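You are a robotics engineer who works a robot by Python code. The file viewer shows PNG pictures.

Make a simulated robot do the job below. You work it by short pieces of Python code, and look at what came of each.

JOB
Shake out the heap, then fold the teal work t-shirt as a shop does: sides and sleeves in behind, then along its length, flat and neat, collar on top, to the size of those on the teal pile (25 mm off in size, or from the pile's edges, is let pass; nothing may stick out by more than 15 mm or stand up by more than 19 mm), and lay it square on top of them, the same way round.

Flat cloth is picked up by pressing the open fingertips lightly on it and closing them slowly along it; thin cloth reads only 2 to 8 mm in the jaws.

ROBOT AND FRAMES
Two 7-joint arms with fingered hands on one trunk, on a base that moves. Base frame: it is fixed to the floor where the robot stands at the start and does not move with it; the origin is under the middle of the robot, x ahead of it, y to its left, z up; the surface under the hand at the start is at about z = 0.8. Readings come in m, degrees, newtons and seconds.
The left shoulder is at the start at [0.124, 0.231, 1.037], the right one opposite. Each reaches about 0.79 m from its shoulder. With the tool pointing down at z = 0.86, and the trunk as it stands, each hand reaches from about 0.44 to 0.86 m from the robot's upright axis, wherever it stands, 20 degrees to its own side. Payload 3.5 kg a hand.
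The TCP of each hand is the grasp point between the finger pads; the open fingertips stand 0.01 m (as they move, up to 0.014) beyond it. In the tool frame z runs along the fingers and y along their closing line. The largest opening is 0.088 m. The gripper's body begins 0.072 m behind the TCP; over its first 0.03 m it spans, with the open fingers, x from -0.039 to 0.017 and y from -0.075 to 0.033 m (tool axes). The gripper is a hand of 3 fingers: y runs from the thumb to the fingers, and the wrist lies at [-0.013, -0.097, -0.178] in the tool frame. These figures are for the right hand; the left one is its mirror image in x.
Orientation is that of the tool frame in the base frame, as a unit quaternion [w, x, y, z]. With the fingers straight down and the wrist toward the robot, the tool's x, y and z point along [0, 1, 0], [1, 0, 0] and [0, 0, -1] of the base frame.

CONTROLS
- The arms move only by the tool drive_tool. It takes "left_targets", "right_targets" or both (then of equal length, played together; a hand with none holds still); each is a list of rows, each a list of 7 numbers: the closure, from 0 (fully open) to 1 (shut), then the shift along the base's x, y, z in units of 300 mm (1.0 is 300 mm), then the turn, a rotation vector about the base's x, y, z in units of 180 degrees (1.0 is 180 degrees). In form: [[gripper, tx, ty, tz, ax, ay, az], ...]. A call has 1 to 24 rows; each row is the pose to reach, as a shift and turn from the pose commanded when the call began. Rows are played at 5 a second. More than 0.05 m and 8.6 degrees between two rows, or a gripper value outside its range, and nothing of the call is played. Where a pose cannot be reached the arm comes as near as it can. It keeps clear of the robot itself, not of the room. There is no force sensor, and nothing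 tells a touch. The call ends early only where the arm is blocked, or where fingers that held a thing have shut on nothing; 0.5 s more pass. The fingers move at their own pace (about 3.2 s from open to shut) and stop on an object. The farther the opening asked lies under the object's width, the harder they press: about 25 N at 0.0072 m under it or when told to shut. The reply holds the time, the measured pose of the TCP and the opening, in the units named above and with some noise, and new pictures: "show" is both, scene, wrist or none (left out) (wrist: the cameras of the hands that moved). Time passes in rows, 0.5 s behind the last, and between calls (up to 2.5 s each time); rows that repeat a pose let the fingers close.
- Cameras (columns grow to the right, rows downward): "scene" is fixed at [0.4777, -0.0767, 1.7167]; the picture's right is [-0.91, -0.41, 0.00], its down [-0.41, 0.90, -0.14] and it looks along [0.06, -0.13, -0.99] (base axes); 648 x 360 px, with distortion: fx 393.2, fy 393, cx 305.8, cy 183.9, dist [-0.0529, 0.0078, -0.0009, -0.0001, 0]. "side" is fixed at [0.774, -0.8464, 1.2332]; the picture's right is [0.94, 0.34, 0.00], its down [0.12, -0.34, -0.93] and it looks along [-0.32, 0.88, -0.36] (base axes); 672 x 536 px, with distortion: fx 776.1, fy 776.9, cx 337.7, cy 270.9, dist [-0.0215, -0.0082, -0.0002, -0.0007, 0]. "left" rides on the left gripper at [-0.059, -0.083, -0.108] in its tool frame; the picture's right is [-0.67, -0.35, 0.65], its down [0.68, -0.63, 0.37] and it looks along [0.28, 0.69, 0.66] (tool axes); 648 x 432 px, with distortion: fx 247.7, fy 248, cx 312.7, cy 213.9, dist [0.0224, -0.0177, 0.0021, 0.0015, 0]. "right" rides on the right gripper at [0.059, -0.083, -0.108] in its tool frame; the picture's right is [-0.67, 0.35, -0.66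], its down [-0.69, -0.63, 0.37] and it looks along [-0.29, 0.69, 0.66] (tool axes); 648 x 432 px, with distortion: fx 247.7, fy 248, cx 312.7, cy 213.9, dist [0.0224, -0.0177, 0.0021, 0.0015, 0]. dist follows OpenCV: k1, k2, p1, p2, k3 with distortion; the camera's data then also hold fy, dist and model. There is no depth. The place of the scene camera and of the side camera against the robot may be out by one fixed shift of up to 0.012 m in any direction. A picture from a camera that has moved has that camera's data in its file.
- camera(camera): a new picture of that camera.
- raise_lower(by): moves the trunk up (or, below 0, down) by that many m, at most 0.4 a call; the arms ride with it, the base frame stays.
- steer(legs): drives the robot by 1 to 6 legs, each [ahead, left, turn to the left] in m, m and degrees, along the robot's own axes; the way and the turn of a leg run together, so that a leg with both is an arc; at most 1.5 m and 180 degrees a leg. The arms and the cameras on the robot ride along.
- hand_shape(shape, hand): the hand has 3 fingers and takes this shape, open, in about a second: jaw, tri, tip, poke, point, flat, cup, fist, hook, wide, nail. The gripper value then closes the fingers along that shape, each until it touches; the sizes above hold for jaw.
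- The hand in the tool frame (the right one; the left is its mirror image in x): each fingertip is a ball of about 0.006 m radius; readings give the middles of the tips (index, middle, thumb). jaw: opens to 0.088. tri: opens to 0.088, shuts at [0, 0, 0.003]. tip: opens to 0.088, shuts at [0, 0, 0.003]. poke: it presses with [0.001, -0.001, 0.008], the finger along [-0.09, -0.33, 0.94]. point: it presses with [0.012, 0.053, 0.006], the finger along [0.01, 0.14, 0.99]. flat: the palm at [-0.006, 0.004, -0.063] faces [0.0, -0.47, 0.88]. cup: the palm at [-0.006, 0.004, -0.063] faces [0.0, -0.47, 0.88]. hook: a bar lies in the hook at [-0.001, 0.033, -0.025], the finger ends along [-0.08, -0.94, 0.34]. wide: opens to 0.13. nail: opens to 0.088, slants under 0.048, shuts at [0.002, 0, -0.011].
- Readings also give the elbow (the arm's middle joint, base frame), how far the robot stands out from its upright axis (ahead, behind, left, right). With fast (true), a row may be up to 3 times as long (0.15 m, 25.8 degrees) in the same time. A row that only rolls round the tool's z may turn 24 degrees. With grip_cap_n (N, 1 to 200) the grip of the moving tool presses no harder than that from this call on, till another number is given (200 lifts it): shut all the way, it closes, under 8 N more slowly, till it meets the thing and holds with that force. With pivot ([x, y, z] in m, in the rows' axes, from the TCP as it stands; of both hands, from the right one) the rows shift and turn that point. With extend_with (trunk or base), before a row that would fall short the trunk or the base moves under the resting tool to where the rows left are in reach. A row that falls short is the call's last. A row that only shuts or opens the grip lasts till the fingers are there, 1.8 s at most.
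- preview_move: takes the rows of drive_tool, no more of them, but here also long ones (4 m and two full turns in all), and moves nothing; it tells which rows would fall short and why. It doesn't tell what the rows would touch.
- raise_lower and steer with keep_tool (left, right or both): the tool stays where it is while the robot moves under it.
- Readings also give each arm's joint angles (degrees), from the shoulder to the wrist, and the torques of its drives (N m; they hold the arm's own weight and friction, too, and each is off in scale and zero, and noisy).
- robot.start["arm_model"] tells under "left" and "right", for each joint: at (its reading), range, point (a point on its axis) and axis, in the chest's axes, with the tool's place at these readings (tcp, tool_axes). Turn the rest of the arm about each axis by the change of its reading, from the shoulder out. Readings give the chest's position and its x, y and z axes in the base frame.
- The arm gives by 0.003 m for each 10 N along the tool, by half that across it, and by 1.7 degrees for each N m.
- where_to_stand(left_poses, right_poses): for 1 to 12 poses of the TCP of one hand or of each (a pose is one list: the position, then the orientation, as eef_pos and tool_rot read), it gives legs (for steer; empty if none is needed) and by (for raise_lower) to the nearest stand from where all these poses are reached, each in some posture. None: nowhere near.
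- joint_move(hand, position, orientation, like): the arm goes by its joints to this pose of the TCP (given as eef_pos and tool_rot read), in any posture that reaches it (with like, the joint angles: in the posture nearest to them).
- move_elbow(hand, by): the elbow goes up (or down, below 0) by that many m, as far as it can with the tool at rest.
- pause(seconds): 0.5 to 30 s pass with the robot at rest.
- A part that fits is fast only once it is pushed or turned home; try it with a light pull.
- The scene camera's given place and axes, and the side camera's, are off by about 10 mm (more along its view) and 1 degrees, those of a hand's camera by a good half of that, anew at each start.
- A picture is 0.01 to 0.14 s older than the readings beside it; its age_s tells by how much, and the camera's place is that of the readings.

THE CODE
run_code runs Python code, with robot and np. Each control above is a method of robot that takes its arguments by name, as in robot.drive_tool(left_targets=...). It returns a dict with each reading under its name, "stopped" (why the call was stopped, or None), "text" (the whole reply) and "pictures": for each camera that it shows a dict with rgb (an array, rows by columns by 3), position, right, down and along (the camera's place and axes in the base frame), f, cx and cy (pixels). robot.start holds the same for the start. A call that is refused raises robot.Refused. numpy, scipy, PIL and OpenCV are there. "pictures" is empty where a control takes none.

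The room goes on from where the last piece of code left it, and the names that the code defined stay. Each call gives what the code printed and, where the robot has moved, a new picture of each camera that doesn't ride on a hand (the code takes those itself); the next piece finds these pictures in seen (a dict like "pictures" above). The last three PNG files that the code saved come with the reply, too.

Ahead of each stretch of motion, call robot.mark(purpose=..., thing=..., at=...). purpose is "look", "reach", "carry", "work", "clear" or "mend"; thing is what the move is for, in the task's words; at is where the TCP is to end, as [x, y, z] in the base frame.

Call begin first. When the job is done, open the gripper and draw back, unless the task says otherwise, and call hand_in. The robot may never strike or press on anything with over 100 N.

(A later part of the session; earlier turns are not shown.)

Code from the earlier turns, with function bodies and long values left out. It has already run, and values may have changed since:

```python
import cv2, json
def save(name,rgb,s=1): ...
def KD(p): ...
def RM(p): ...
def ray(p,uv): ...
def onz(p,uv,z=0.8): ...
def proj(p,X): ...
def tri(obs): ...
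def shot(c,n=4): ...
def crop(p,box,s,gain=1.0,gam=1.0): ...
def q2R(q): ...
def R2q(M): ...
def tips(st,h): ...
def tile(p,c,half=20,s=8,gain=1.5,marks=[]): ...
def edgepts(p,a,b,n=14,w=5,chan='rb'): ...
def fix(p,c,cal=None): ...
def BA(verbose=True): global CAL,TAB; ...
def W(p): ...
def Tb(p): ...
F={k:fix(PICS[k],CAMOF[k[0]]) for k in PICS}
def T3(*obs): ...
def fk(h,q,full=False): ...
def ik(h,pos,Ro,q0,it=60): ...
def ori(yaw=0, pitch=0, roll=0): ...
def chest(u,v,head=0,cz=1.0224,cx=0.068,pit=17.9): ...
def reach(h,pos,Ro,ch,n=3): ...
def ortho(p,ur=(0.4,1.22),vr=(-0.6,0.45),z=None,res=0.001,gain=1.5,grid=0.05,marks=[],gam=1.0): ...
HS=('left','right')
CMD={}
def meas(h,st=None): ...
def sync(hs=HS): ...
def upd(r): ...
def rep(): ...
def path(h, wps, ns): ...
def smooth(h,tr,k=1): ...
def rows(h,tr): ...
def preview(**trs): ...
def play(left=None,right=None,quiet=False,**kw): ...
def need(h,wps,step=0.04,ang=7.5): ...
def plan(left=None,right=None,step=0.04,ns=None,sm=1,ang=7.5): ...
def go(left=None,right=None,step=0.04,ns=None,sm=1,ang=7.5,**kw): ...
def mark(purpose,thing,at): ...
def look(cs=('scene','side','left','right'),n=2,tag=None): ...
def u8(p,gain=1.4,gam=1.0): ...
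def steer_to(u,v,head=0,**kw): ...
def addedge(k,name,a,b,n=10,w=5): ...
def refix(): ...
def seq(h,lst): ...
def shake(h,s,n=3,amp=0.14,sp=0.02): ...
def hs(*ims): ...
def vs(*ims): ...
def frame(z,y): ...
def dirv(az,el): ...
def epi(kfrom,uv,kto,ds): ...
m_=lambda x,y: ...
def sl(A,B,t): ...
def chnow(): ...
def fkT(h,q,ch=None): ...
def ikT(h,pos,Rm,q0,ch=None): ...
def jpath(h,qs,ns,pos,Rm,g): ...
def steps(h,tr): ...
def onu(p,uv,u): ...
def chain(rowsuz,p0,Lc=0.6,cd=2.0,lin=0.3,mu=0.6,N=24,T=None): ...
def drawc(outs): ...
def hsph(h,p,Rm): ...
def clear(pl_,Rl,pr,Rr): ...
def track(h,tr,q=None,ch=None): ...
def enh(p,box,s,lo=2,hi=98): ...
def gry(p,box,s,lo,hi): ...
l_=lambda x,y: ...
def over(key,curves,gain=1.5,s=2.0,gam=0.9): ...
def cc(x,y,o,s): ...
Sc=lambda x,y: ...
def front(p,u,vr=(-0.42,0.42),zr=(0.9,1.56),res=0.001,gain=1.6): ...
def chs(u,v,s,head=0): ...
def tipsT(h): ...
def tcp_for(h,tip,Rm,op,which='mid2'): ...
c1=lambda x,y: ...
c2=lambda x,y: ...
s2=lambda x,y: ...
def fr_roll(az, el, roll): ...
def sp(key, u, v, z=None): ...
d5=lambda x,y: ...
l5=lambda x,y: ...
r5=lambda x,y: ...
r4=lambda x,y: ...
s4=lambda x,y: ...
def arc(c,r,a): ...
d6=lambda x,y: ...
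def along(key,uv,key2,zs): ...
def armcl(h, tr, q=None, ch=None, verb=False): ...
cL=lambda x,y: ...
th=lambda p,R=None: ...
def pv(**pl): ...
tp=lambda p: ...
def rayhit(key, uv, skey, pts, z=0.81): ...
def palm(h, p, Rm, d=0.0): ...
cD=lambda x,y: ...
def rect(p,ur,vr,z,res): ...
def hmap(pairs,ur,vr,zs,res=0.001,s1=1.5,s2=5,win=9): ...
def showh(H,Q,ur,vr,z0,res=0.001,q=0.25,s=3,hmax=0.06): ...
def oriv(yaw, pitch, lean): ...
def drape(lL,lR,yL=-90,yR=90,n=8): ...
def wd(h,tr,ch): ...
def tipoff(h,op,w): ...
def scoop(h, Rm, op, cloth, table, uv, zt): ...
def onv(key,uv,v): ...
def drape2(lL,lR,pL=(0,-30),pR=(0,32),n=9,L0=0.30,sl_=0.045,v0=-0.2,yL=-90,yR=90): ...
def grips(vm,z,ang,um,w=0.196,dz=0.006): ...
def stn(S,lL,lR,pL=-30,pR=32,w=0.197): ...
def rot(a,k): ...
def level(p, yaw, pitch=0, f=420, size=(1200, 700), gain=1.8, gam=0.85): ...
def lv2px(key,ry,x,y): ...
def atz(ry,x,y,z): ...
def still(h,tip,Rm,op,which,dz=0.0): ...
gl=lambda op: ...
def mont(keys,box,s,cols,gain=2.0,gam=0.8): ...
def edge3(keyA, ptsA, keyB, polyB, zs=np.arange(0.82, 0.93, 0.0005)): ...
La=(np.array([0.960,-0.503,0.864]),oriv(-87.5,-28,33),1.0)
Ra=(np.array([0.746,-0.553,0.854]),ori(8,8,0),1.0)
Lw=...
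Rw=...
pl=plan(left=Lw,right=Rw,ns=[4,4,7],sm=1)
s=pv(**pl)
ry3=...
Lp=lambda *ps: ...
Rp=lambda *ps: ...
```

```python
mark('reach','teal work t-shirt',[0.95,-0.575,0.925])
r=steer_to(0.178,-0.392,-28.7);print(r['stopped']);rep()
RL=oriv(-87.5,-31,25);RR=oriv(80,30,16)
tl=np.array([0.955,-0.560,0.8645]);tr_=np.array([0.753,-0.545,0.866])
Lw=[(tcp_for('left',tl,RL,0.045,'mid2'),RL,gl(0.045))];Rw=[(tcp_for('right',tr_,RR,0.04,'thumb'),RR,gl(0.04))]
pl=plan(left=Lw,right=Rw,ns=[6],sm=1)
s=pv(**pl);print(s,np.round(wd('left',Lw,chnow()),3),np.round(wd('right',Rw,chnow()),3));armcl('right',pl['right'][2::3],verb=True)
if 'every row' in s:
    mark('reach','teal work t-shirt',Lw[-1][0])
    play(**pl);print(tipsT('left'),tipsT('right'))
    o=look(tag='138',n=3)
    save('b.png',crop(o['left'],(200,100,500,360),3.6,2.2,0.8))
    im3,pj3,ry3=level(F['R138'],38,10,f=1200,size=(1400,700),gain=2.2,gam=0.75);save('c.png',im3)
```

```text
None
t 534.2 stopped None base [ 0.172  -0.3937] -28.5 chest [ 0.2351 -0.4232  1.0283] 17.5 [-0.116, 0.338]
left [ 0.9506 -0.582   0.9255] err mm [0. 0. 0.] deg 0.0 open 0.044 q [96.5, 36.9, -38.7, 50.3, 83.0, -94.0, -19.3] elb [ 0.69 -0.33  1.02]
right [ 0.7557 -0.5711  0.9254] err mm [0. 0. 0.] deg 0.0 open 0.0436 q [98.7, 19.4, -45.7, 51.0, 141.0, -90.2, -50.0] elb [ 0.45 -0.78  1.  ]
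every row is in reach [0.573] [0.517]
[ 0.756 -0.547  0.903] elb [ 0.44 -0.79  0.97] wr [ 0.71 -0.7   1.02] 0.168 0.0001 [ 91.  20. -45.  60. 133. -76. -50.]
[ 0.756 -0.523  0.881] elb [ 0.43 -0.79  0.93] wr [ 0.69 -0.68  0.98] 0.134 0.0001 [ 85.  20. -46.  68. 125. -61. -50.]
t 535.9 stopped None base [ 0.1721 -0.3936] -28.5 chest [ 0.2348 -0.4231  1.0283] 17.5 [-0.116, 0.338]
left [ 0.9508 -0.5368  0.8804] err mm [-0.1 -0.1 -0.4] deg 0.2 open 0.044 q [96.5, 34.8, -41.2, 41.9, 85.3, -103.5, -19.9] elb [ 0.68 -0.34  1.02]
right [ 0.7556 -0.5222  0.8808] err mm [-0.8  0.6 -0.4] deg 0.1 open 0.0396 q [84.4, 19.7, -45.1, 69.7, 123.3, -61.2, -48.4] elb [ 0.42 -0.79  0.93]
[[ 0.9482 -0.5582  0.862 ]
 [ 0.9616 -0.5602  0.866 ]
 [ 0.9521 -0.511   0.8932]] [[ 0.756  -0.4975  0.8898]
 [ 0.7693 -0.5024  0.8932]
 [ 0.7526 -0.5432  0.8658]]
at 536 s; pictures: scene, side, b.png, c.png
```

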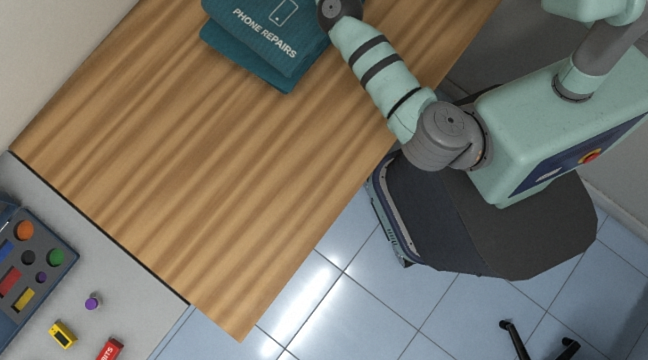

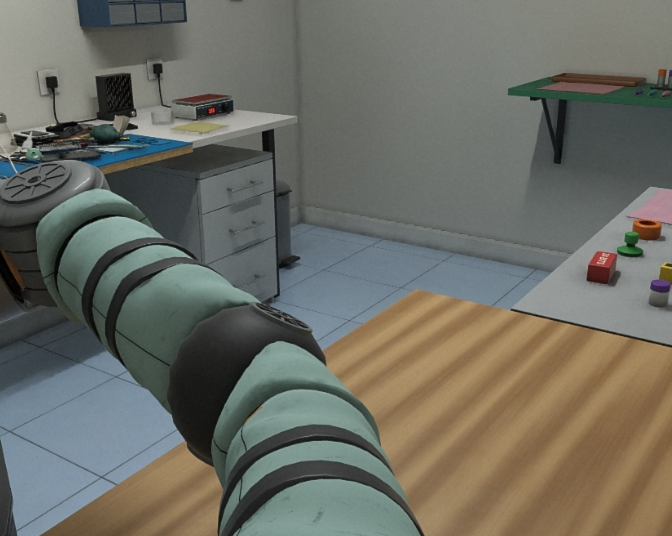

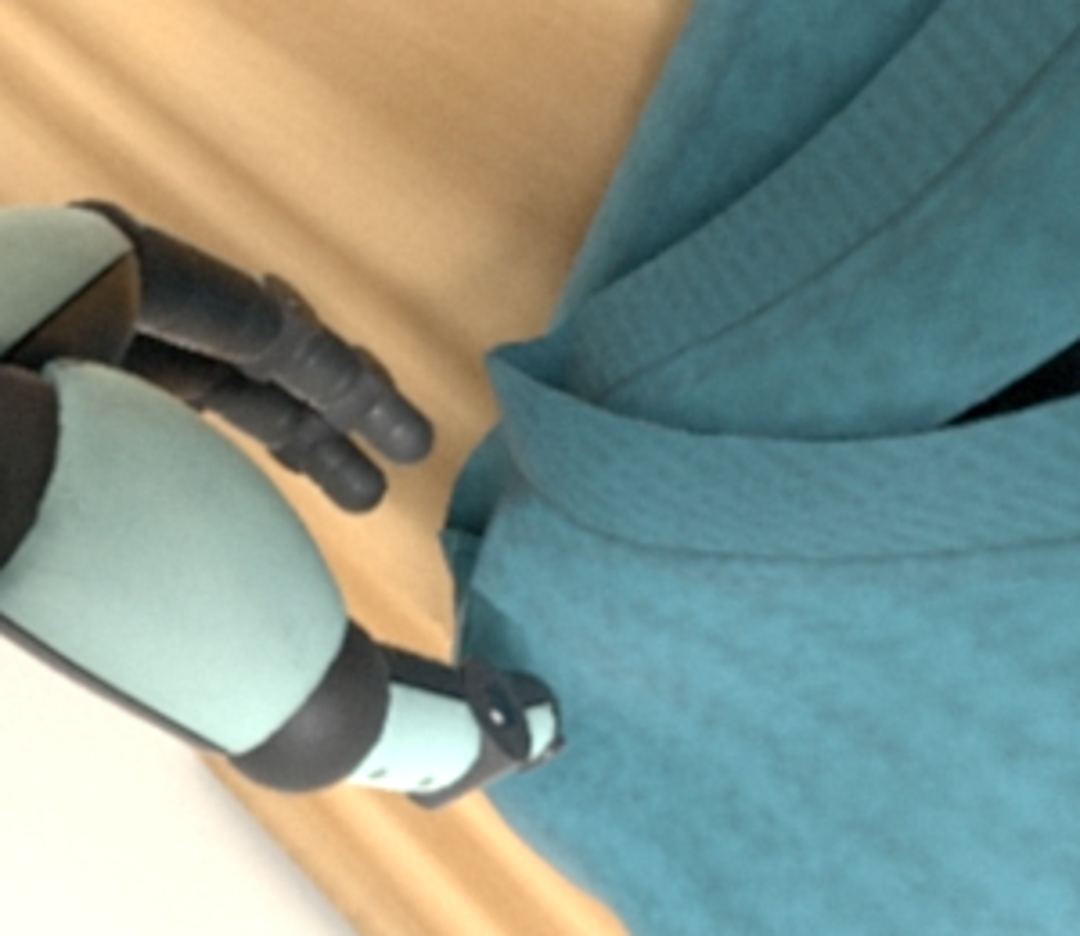

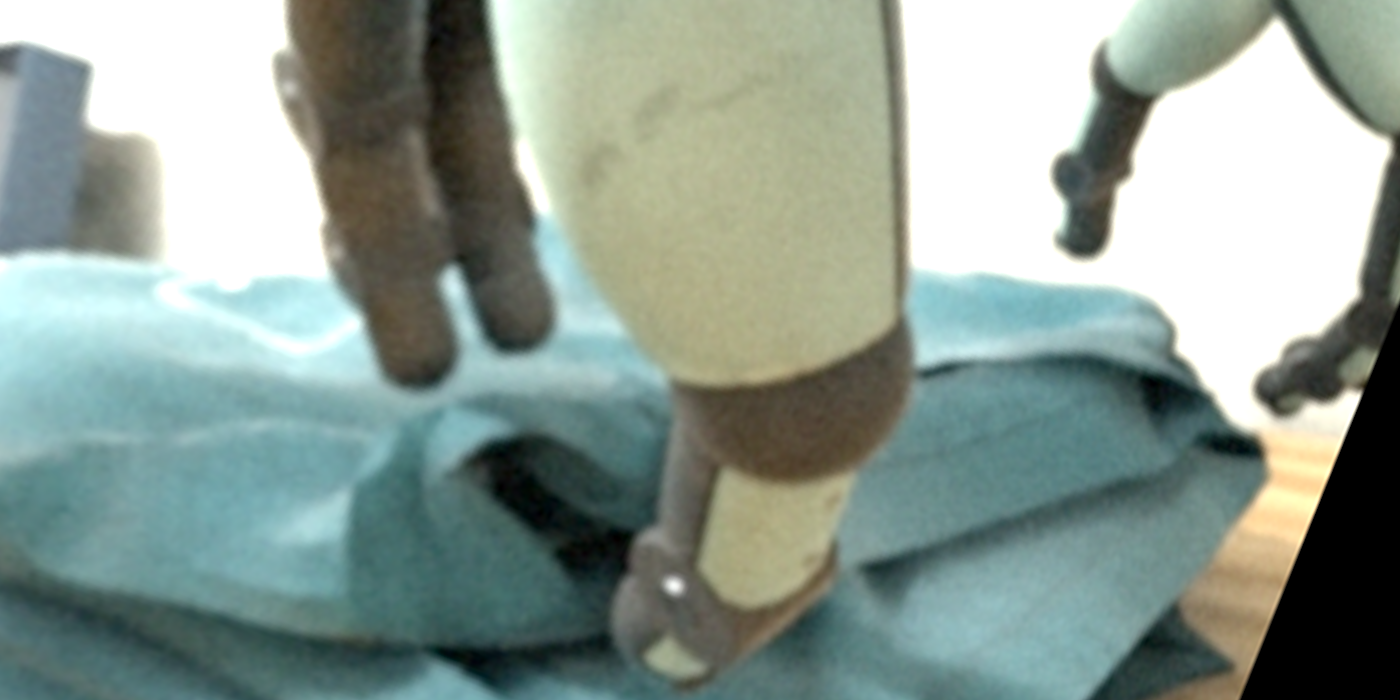

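```python
L8=lambda x,y:('L138',(200+x/3.6,100+y/3.6));R8=lambda x,y:lv2px('R138',ry3,x,y);R7=lambda x,y:('R137',(100+x/4.4,230+y/4.4))
print('far tip',T3(L8(487,355),R8(1228,420)),T3(L8(487,355),('L137',(200+420/2.4,440/2.4))))
print('hem corner',T3(L8(443,535),R8(1262,440)),T3(L8(443,535),('L137',(200+398/2.4,553/2.4))))
print('roll',T3(L8(470,600),R8(1175,345)))
print('arch top',T3(R8(490,450),R7(598,135)))
print('sh corner',T3(R8(352,480),R7(505,85)))
print('notch',T3(R8(405,420),R7(605,68)))
print('flap corner',T3(R8(560,640),R7(535,300)))
print('arch right',T3(R8(600,520),R7(632,225)))
for nm,P_ in [('L idx',tipsT('left')[0]),('z.85',[0.955,-0.545,0.85]),('z.86',[0.955,-0.54,0.86]),('z.87',[0.955,-0.535,0.87]),('z.88',[0.955,-0.53,0.88])]: print(nm,pj3(P_).round())
im4,pj4,ry4=level(F['R138'],16,9,f=3200,size=(1100,700),gain=2.4,gam=0.7)
for z in (0.84,0.85,0.86,0.87,0.88):
    for v in (-0.5,-0.52,-0.54,-0.56):
        x,y=pj4([0.955,v,z])[0];cv2.drawMarker(im4,(int(x),int(y)),(255,0,0),cv2.MARKER_CROSS,8,1)
    cv2.putText(im4,'%.2f'%z,(int(x)+8,int(y)),0,0.45,(255,0,0),1)
save('a.png',im4)
```

```text
far tip (array([ 0.9248, -0.5529,  0.8592]), [[0.9, 0.1], [0.5, 0.6]]) (array([ 0.9229, -0.552 ,  0.8633]), [[-0.0, 0.0], [0.1, -0.1]])
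hem corner (array([ 0.9749, -0.5486,  0.844 ]), [[0.2, 0.0], [0.2, 0.2]]) (array([ 0.9739, -0.5484,  0.8456]), [[-0.2, 0.1], [0.2, -0.1]])
roll (array([ 0.9615, -0.5308,  0.8681]), [[1.5, 0.2], [0.8, 0.8]])
arch top (array([ 0.7485, -0.5163,  0.8837]), [[-0.4, -3.4], [-0.4, 3.2]])
sh corner (array([ 0.7312, -0.5196,  0.8839]), [[0.5, 2.4], [-0.0, -2.2]])
notch (array([ 0.7421, -0.5101,  0.8873]), [[-0.3, -2.7], [-0.2, 2.5]])
flap corner (array([ 0.77  , -0.5114,  0.8513]), [[0.9, 4.3], [0.2, -4.1]])
arch right (array([ 0.7705, -0.5105,  0.8694]), [[-0.3, -5.6], [-1.0, 5.3]])
L idx [[1285.  391.]]
z.85 [[1227.  429.]]
z.86 [[1208.  385.]]
z.87 [[1189.  341.]]
z.88 [[1171.  298.]]
at 536 s; pictures: a.png
```

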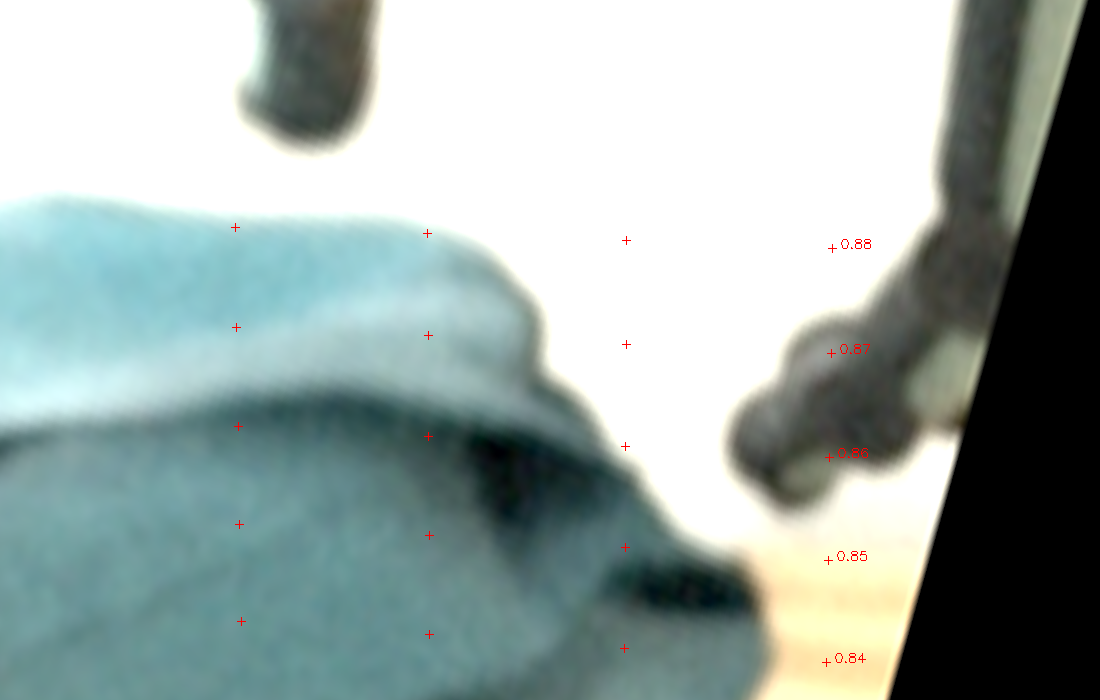

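```python
scL=[((0.955,-0.532,0.863),0.042),((0.955,-0.516,0.864),0.026),((0.955,-0.509,0.867),0.003)]
scR=[((0.759,-0.519,0.866),0.038),((0.762,-0.502,0.866),0.024),((0.763,-0.494,0.868),0.003)]
WL=[(tcp_for('left',p,RL,op,'mid2'),RL,gl(op)) for p,op in scL];WR=[(tcp_for('right',p,RR,op,'thumb'),RR,gl(op)) for p,op in scR]
pl=plan(left=WL,right=WR,ns=[4,4,5],sm=0)
for h in HS:
    a=pl[h][-1];pl[h][-1]=(a[0],a[1],1.0);pl[h]+=[pl[h][-1]]*2
s=pv(**pl);print(s)
if 'every row' in s:
    mark('reach','teal work t-shirt',WL[-1][0])
    play(**pl)
    o=look(tag='139',n=3)
    save('b.png',crop(o['left'],(200,100,500,360),3.6,2.2,0.8))
    im3,pj3,ry3=level(F['R139'],35,12,f=1200,size=(1400,700),gain=2.4,gam=0.72);save('c.png',im3)
```

```text
every row is in reach
t 539.8 stopped None base [ 0.1721 -0.3936] -28.5 chest [ 0.2348 -0.4228  1.0283] 17.5 [-0.116, 0.338]
left [ 0.9512 -0.5027  0.8725] err mm [-0.5  1.   0. ] deg 0.3 open 0.0064 q [90.9, 40.9, -39.6, 52.3, 87.7, -106.2, -17.0] elb [ 0.69 -0.3   1.  ]
right [ 0.7632 -0.4867  0.8735] err mm [-0.3  0.9 -0.4] deg 0.2 open 0.0055 q [85.6, 14.9, -46.3, 66.6, 120.0, -58.4, -48.5] elb [ 0.44 -0.77  0.93]
at 540 s; pictures: scene, side, b.png, c.png
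```

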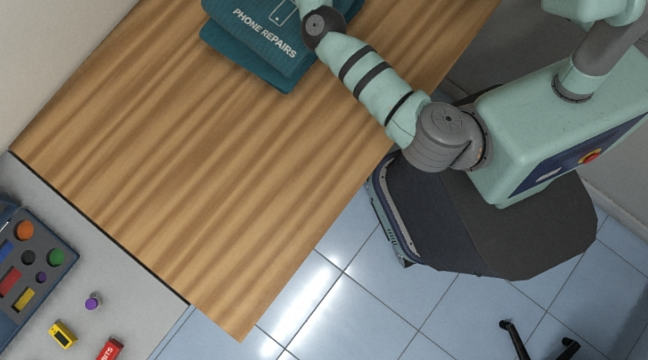

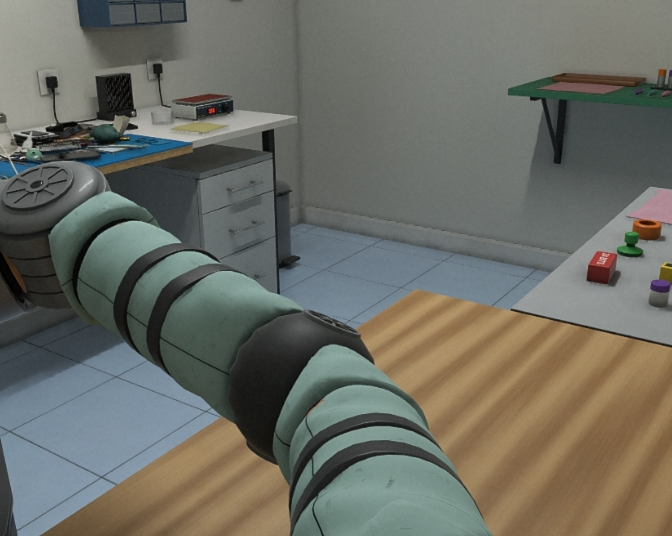

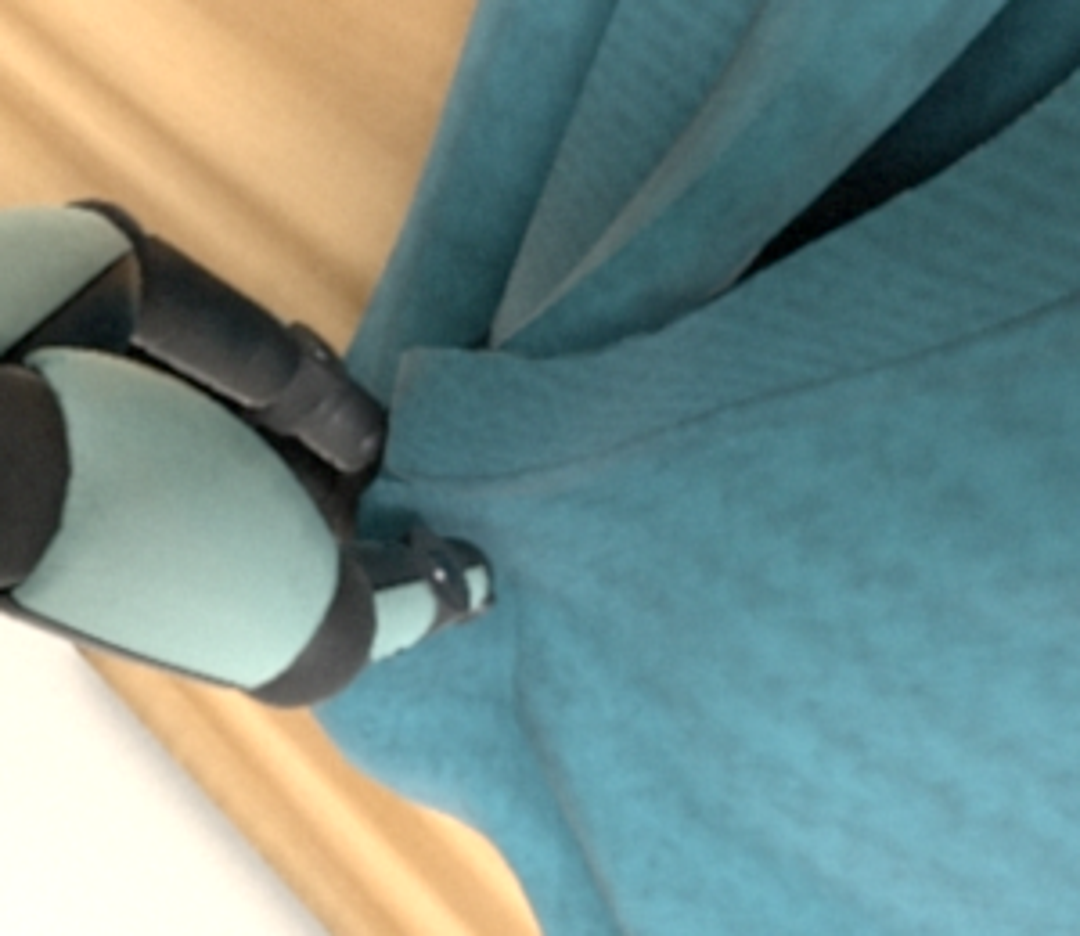

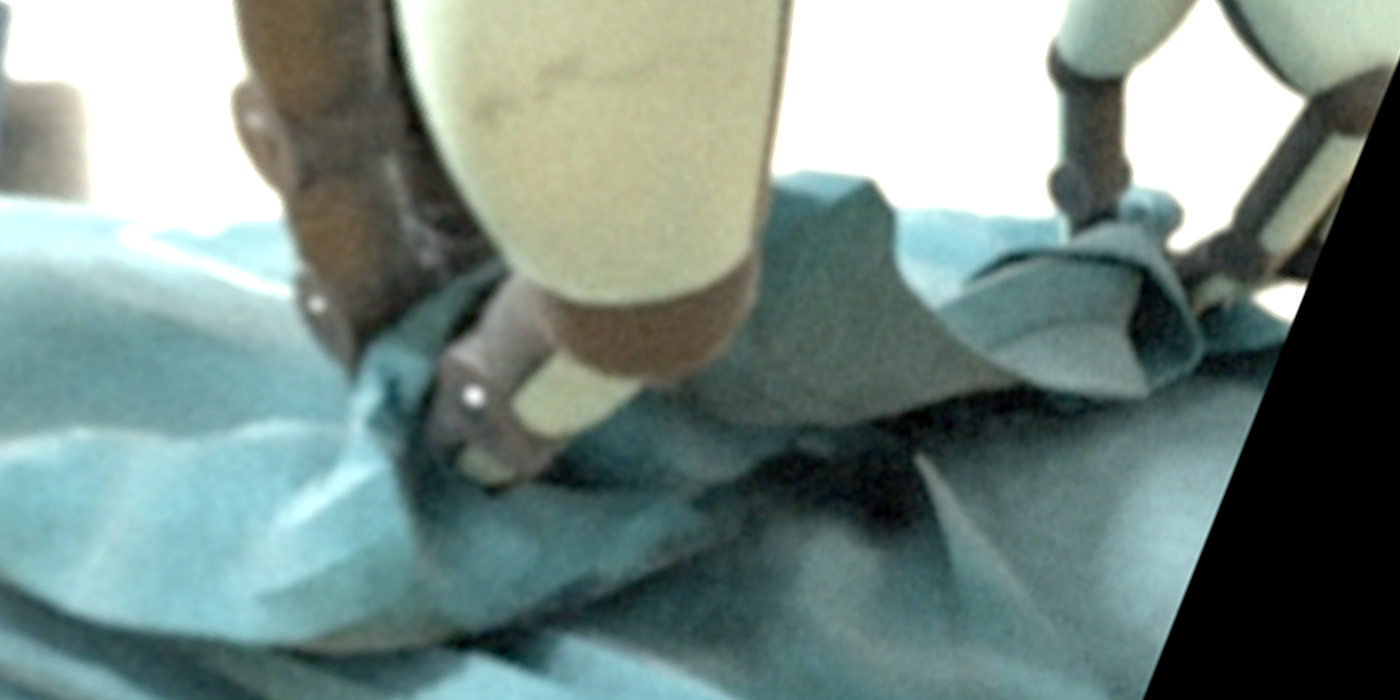

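```python
Lw=[(np.array([0.951,-0.500,0.922]),oriv(-87.5,-28,26),1.0)]
Rw=[(np.array([0.757,-0.494,0.922]),oriv(82,24,16),1.0)]
pl=plan(left=Lw,right=Rw,ns=[4],sm=1)
s=pv(**pl);print(s)
if 'every row' in s:
    mark('work','teal work t-shirt',Lw[-1][0])
    play(**pl)
    o=look(tag='140',n=3)
    im3,pj3,ry3=level(F['R140'],38,22,f=900,size=(1400,800),gain=2.4,gam=0.72);save('c.png',im3)
    save('a.png',hs(ortho(F['R140'],(0.68,1.04),(-0.62,-0.38),z=0.848,res=0.0005,gain=2.6,gam=0.8),ortho(F['S140'],(0.68,1.04),(-0.52,-0.15),z=0.85,res=0.0005,gain=2)))
```

```text
every row is in reach
t 541.9 stopped None base [ 0.1721 -0.3936] -28.5 chest [ 0.2349 -0.4228  1.0286] 17.5 [-0.116, 0.338]
left [ 0.9509 -0.4995  0.9216] err mm [-0.1  0.5 -0.4] deg 0.2 open 0.0048 q [93.8, 43.4, -37.4, 54.6, 91.5, -110.4, -15.1] elb [ 0.7  -0.29  1.02]
right [ 0.757  -0.4936  0.9223] err mm [-0.   0.4  0.3] deg 0.2 open 0.0029 q [94.0, 18.3, -48.7, 67.8, 123.1, -64.1, -40.7] elb [ 0.45 -0.77  0.98]
at 542 s; pictures: scene, side, c.png, a.png
```

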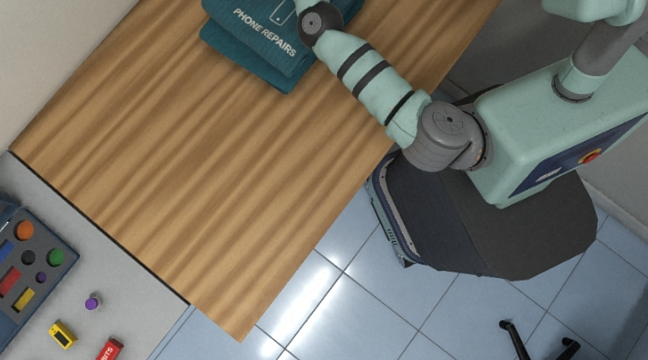

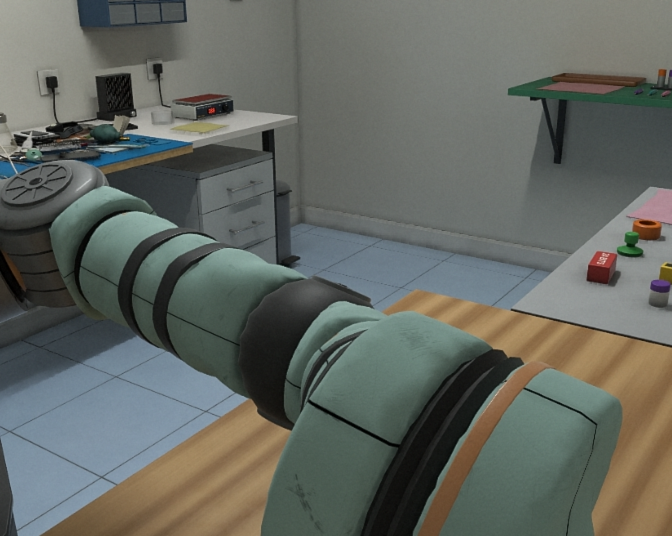

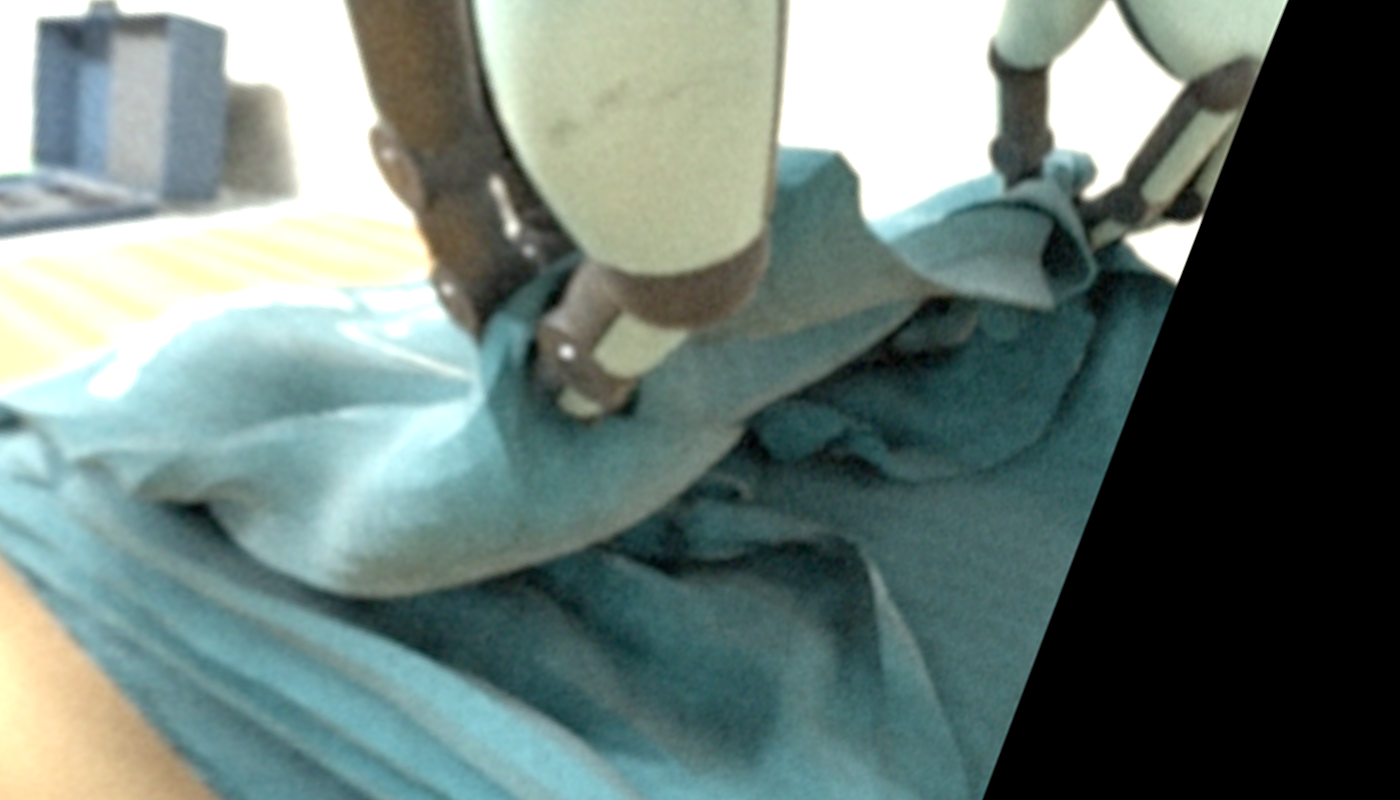

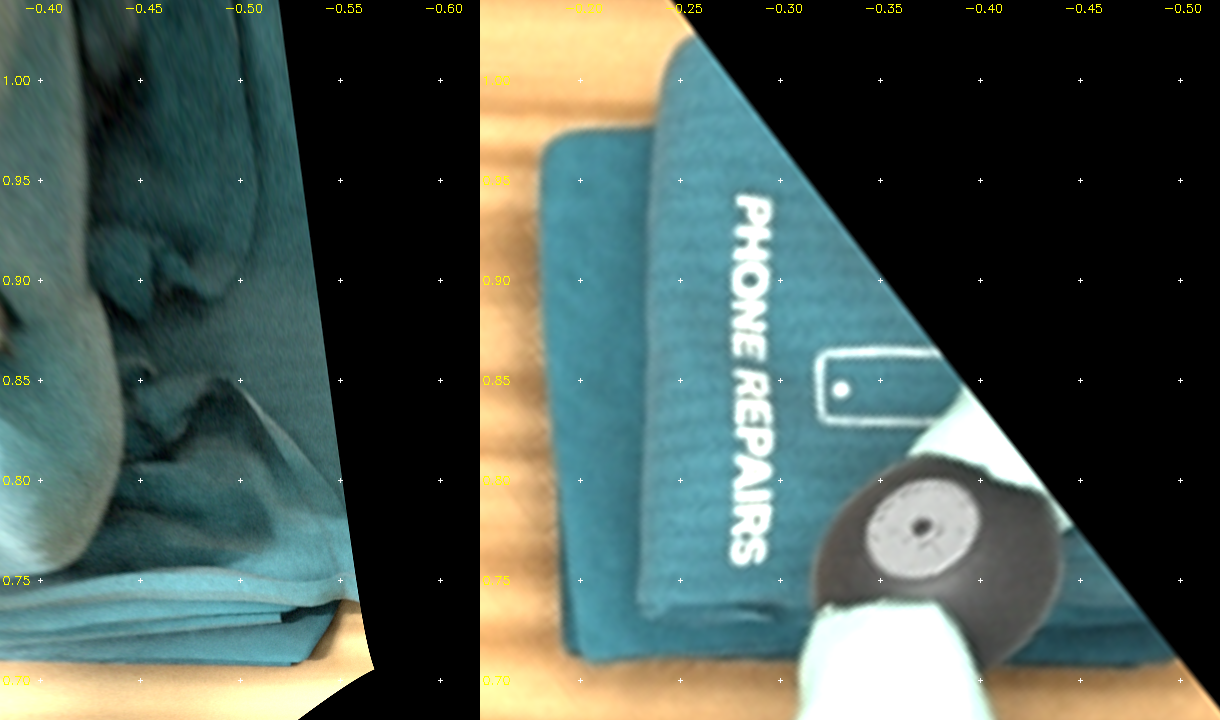

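```python
o=look(tag='141',n=6)
im4,pj4,ry4=level(F['R141'],22,16,f=2400,size=(1300,900),gain=3.2,gam=0.7)
for z in (0.84,0.86,0.88,0.90,0.92):
    for v in (-0.46,-0.48,-0.5,-0.52,-0.54):
        x,y=pj4([0.955,v,z])[0];cv2.drawMarker(im4,(int(x),int(y)),(255,0,0),cv2.MARKER_CROSS,8,1)
    cv2.putText(im4,'%.2f'%z,(int(x)+8,int(y)),0,0.45,(255,0,0),1)
save('a.png',im4)
save('b.png',crop(o['left'],(200,0,560,400),2.8,2.2,0.8))
im5,pj5,ry5=level(F['R139'],22,10,f=2400,size=(1300,600),gain=3.0,gam=0.7);save('c.png',im5)
```

```text
at 542 s; pictures: a.png, b.png, c.png
```

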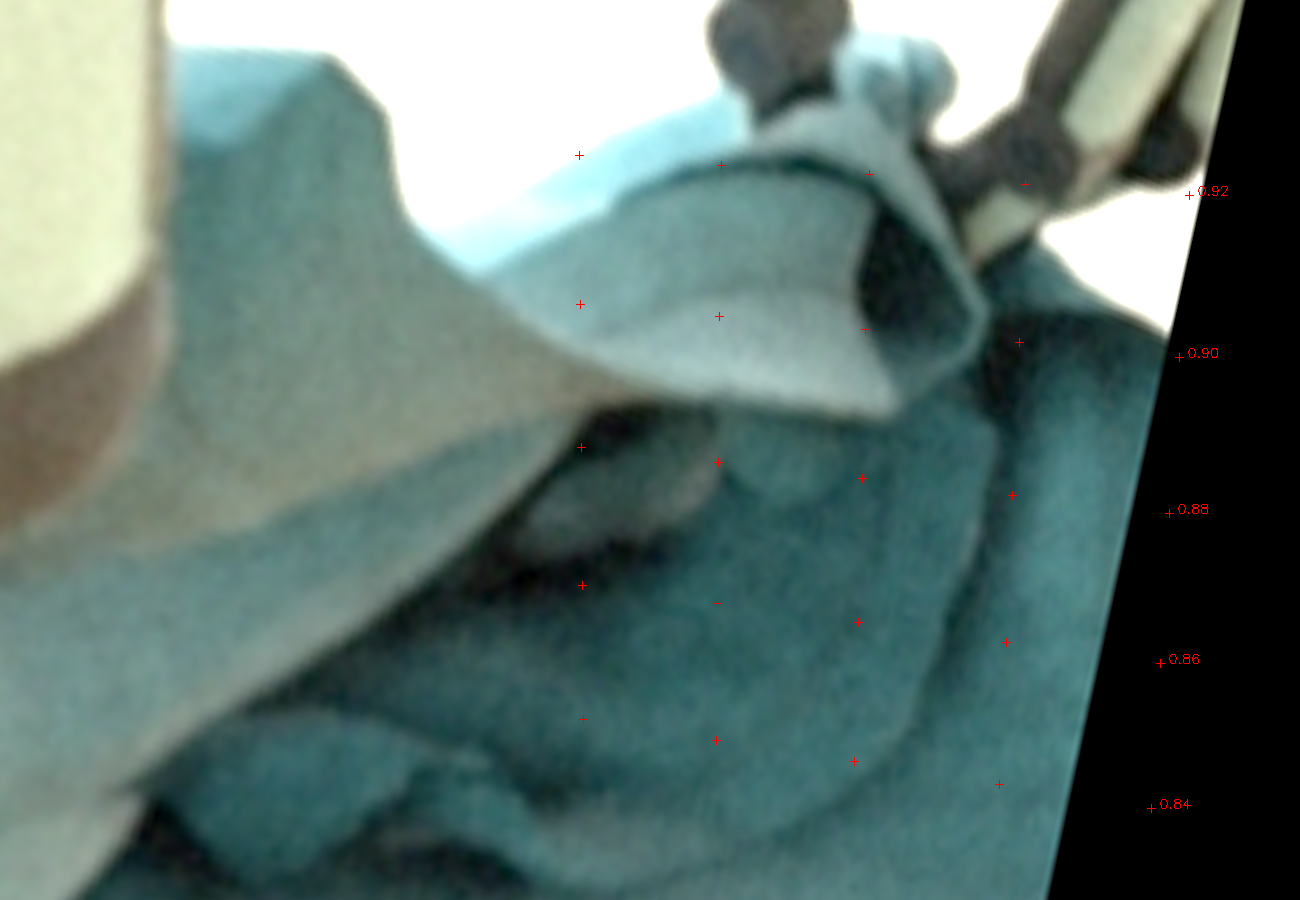

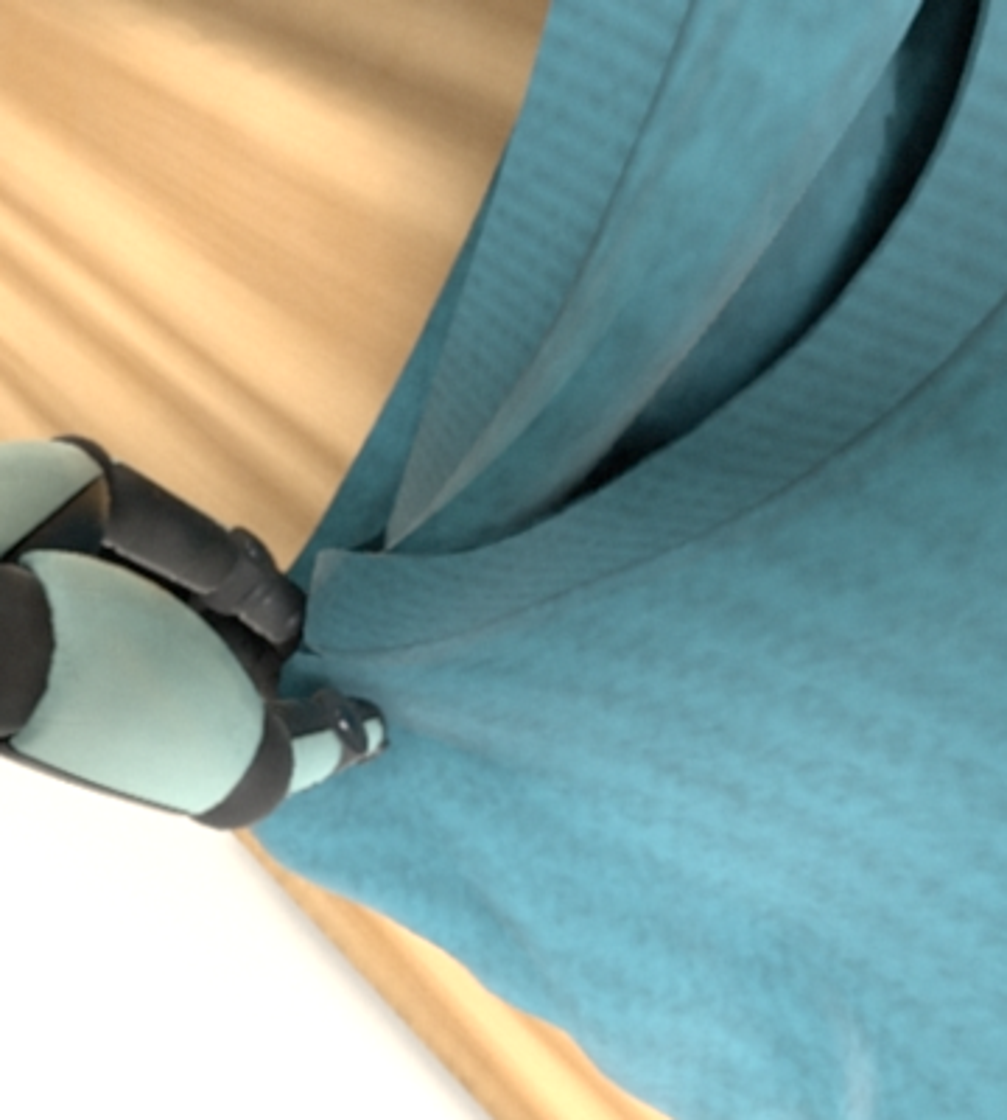

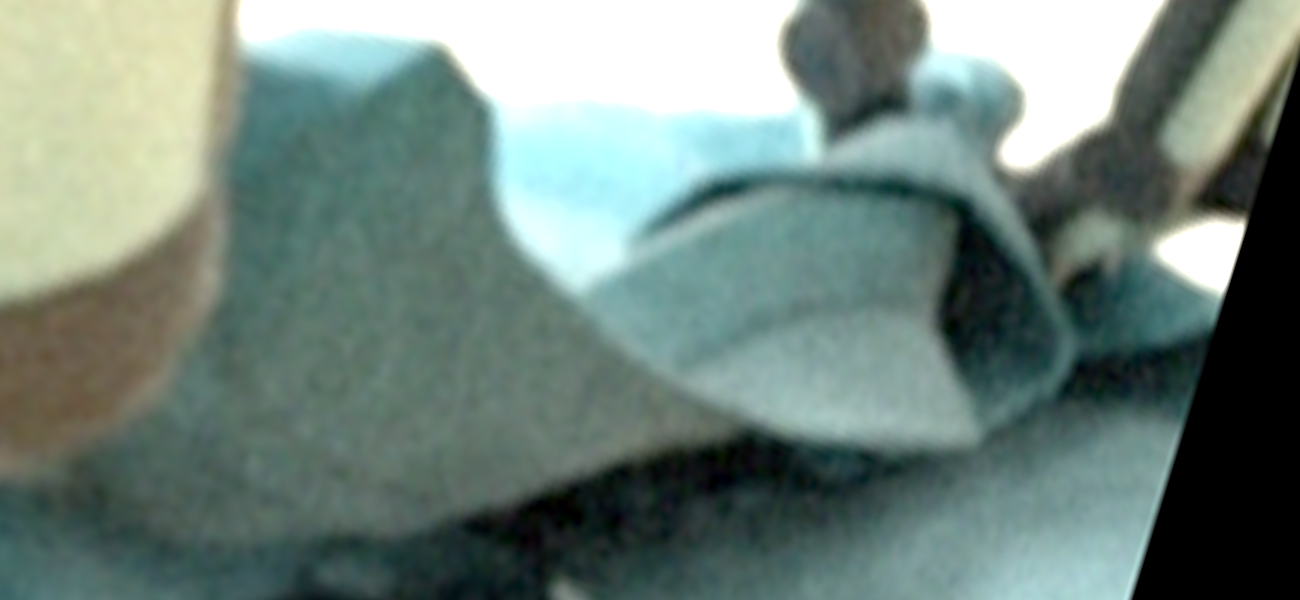

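```python
La=(np.array([0.953,-0.512,0.866]),oriv(-87.5,-30,26),1.0)
Lw=[La,(La[0],La[1],gl(0.028)),(np.array([0.953,-0.552,0.872]),oriv(-87.5,-22,28),None),(np.array([0.945,-0.555,0.91]),sl(oriv(-87.5,-22,28),ori(-12,8,0),0.25),None),(np.array([0.925,-0.53,0.925]),ori(-12,8,0),gl(0.04))]
pl=plan(left=Lw,ns=[3,1,4,3,9],sm=0)
s=pv(**pl);print(s,np.round(wd('left',Lw,chnow()),3),[round(clear(a[0],a[1],*CMD['right']),3) for a in pl['left'][10::3]])
armcl('left',pl['left'][10::3],verb=True)
if 'every row' in s and min(clear(a[0],a[1],*CMD['right']) for a in pl['left'])>0.015:
    mark('mend','teal work t-shirt',Lw[-1][0])
    play(**pl)
    o=look(tag='142',n=3)
    im3,pj3,ry3=level(F['R142'],30,18,f=1100,size=(1300,750),gain=2.6,gam=0.72);save('c.png',im3)
    save('b.png',crop(o['left'],(100,0,648,432),2.2,2.2,0.8))
    save('a.png',hs(ortho(F['L142'],(0.78,1.06),(-0.62,-0.38),z=0.862,res=0.0004,gain=2.2)))
```

```text
every row is in reach [0.558 0.558 0.558 0.543 0.482] [np.float64(0.022), np.float64(0.018), np.float64(0.022), np.float64(0.025)]
[ 0.945 -0.555  0.91 ] elb [ 0.69 -0.3   1.  ] wr [ 0.86 -0.52  1.09] 0.205 0.0 [ 92.  40. -38.  57.  80. -95.   5.]
[ 0.938 -0.547  0.915] elb [ 0.7  -0.28  0.99] wr [ 0.85 -0.51  1.09] 0.195 0.0 [ 88.  44. -37.  67.  75. -96.  31.]
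[ 0.932 -0.538  0.92 ] elb [ 0.7  -0.26  0.98] wr [ 0.83 -0.5   1.09] 0.186 0.0 [ 85.  46. -36.  75.  71. -99.  58.]
[ 0.925 -0.53   0.925] elb [ 0.7  -0.25  0.97] wr [ 0.81 -0.49  1.09] 0.178 0.0 [  83.   47.  -34.   81.   68. -107.   85.]
t 547.1 stopped None base [ 0.1721 -0.3936] -28.5 chest [ 0.2351 -0.4227  1.0276] 17.6 [-0.116, 0.338]
left [ 0.9242 -0.5287  0.9249] err mm [-0.8  1.3 -0.1] deg 0.2 open 0.0383 q [82.2, 47.9, -33.8, 82.7, 68.9, -107.8, 85.6] elb [ 0.69 -0.25  0.98]
right [ 0.7567 -0.4934  0.9222] err mm [-0.3  0.6  0.2] deg 0.2 open 0.0029 q [94.1, 18.4, -48.7, 67.9, 123.1, -64.1, -40.6] elb [ 0.45 -0.77  0.98]
at 547 s; pictures: scene, side, c.png, b.png, a.png
```

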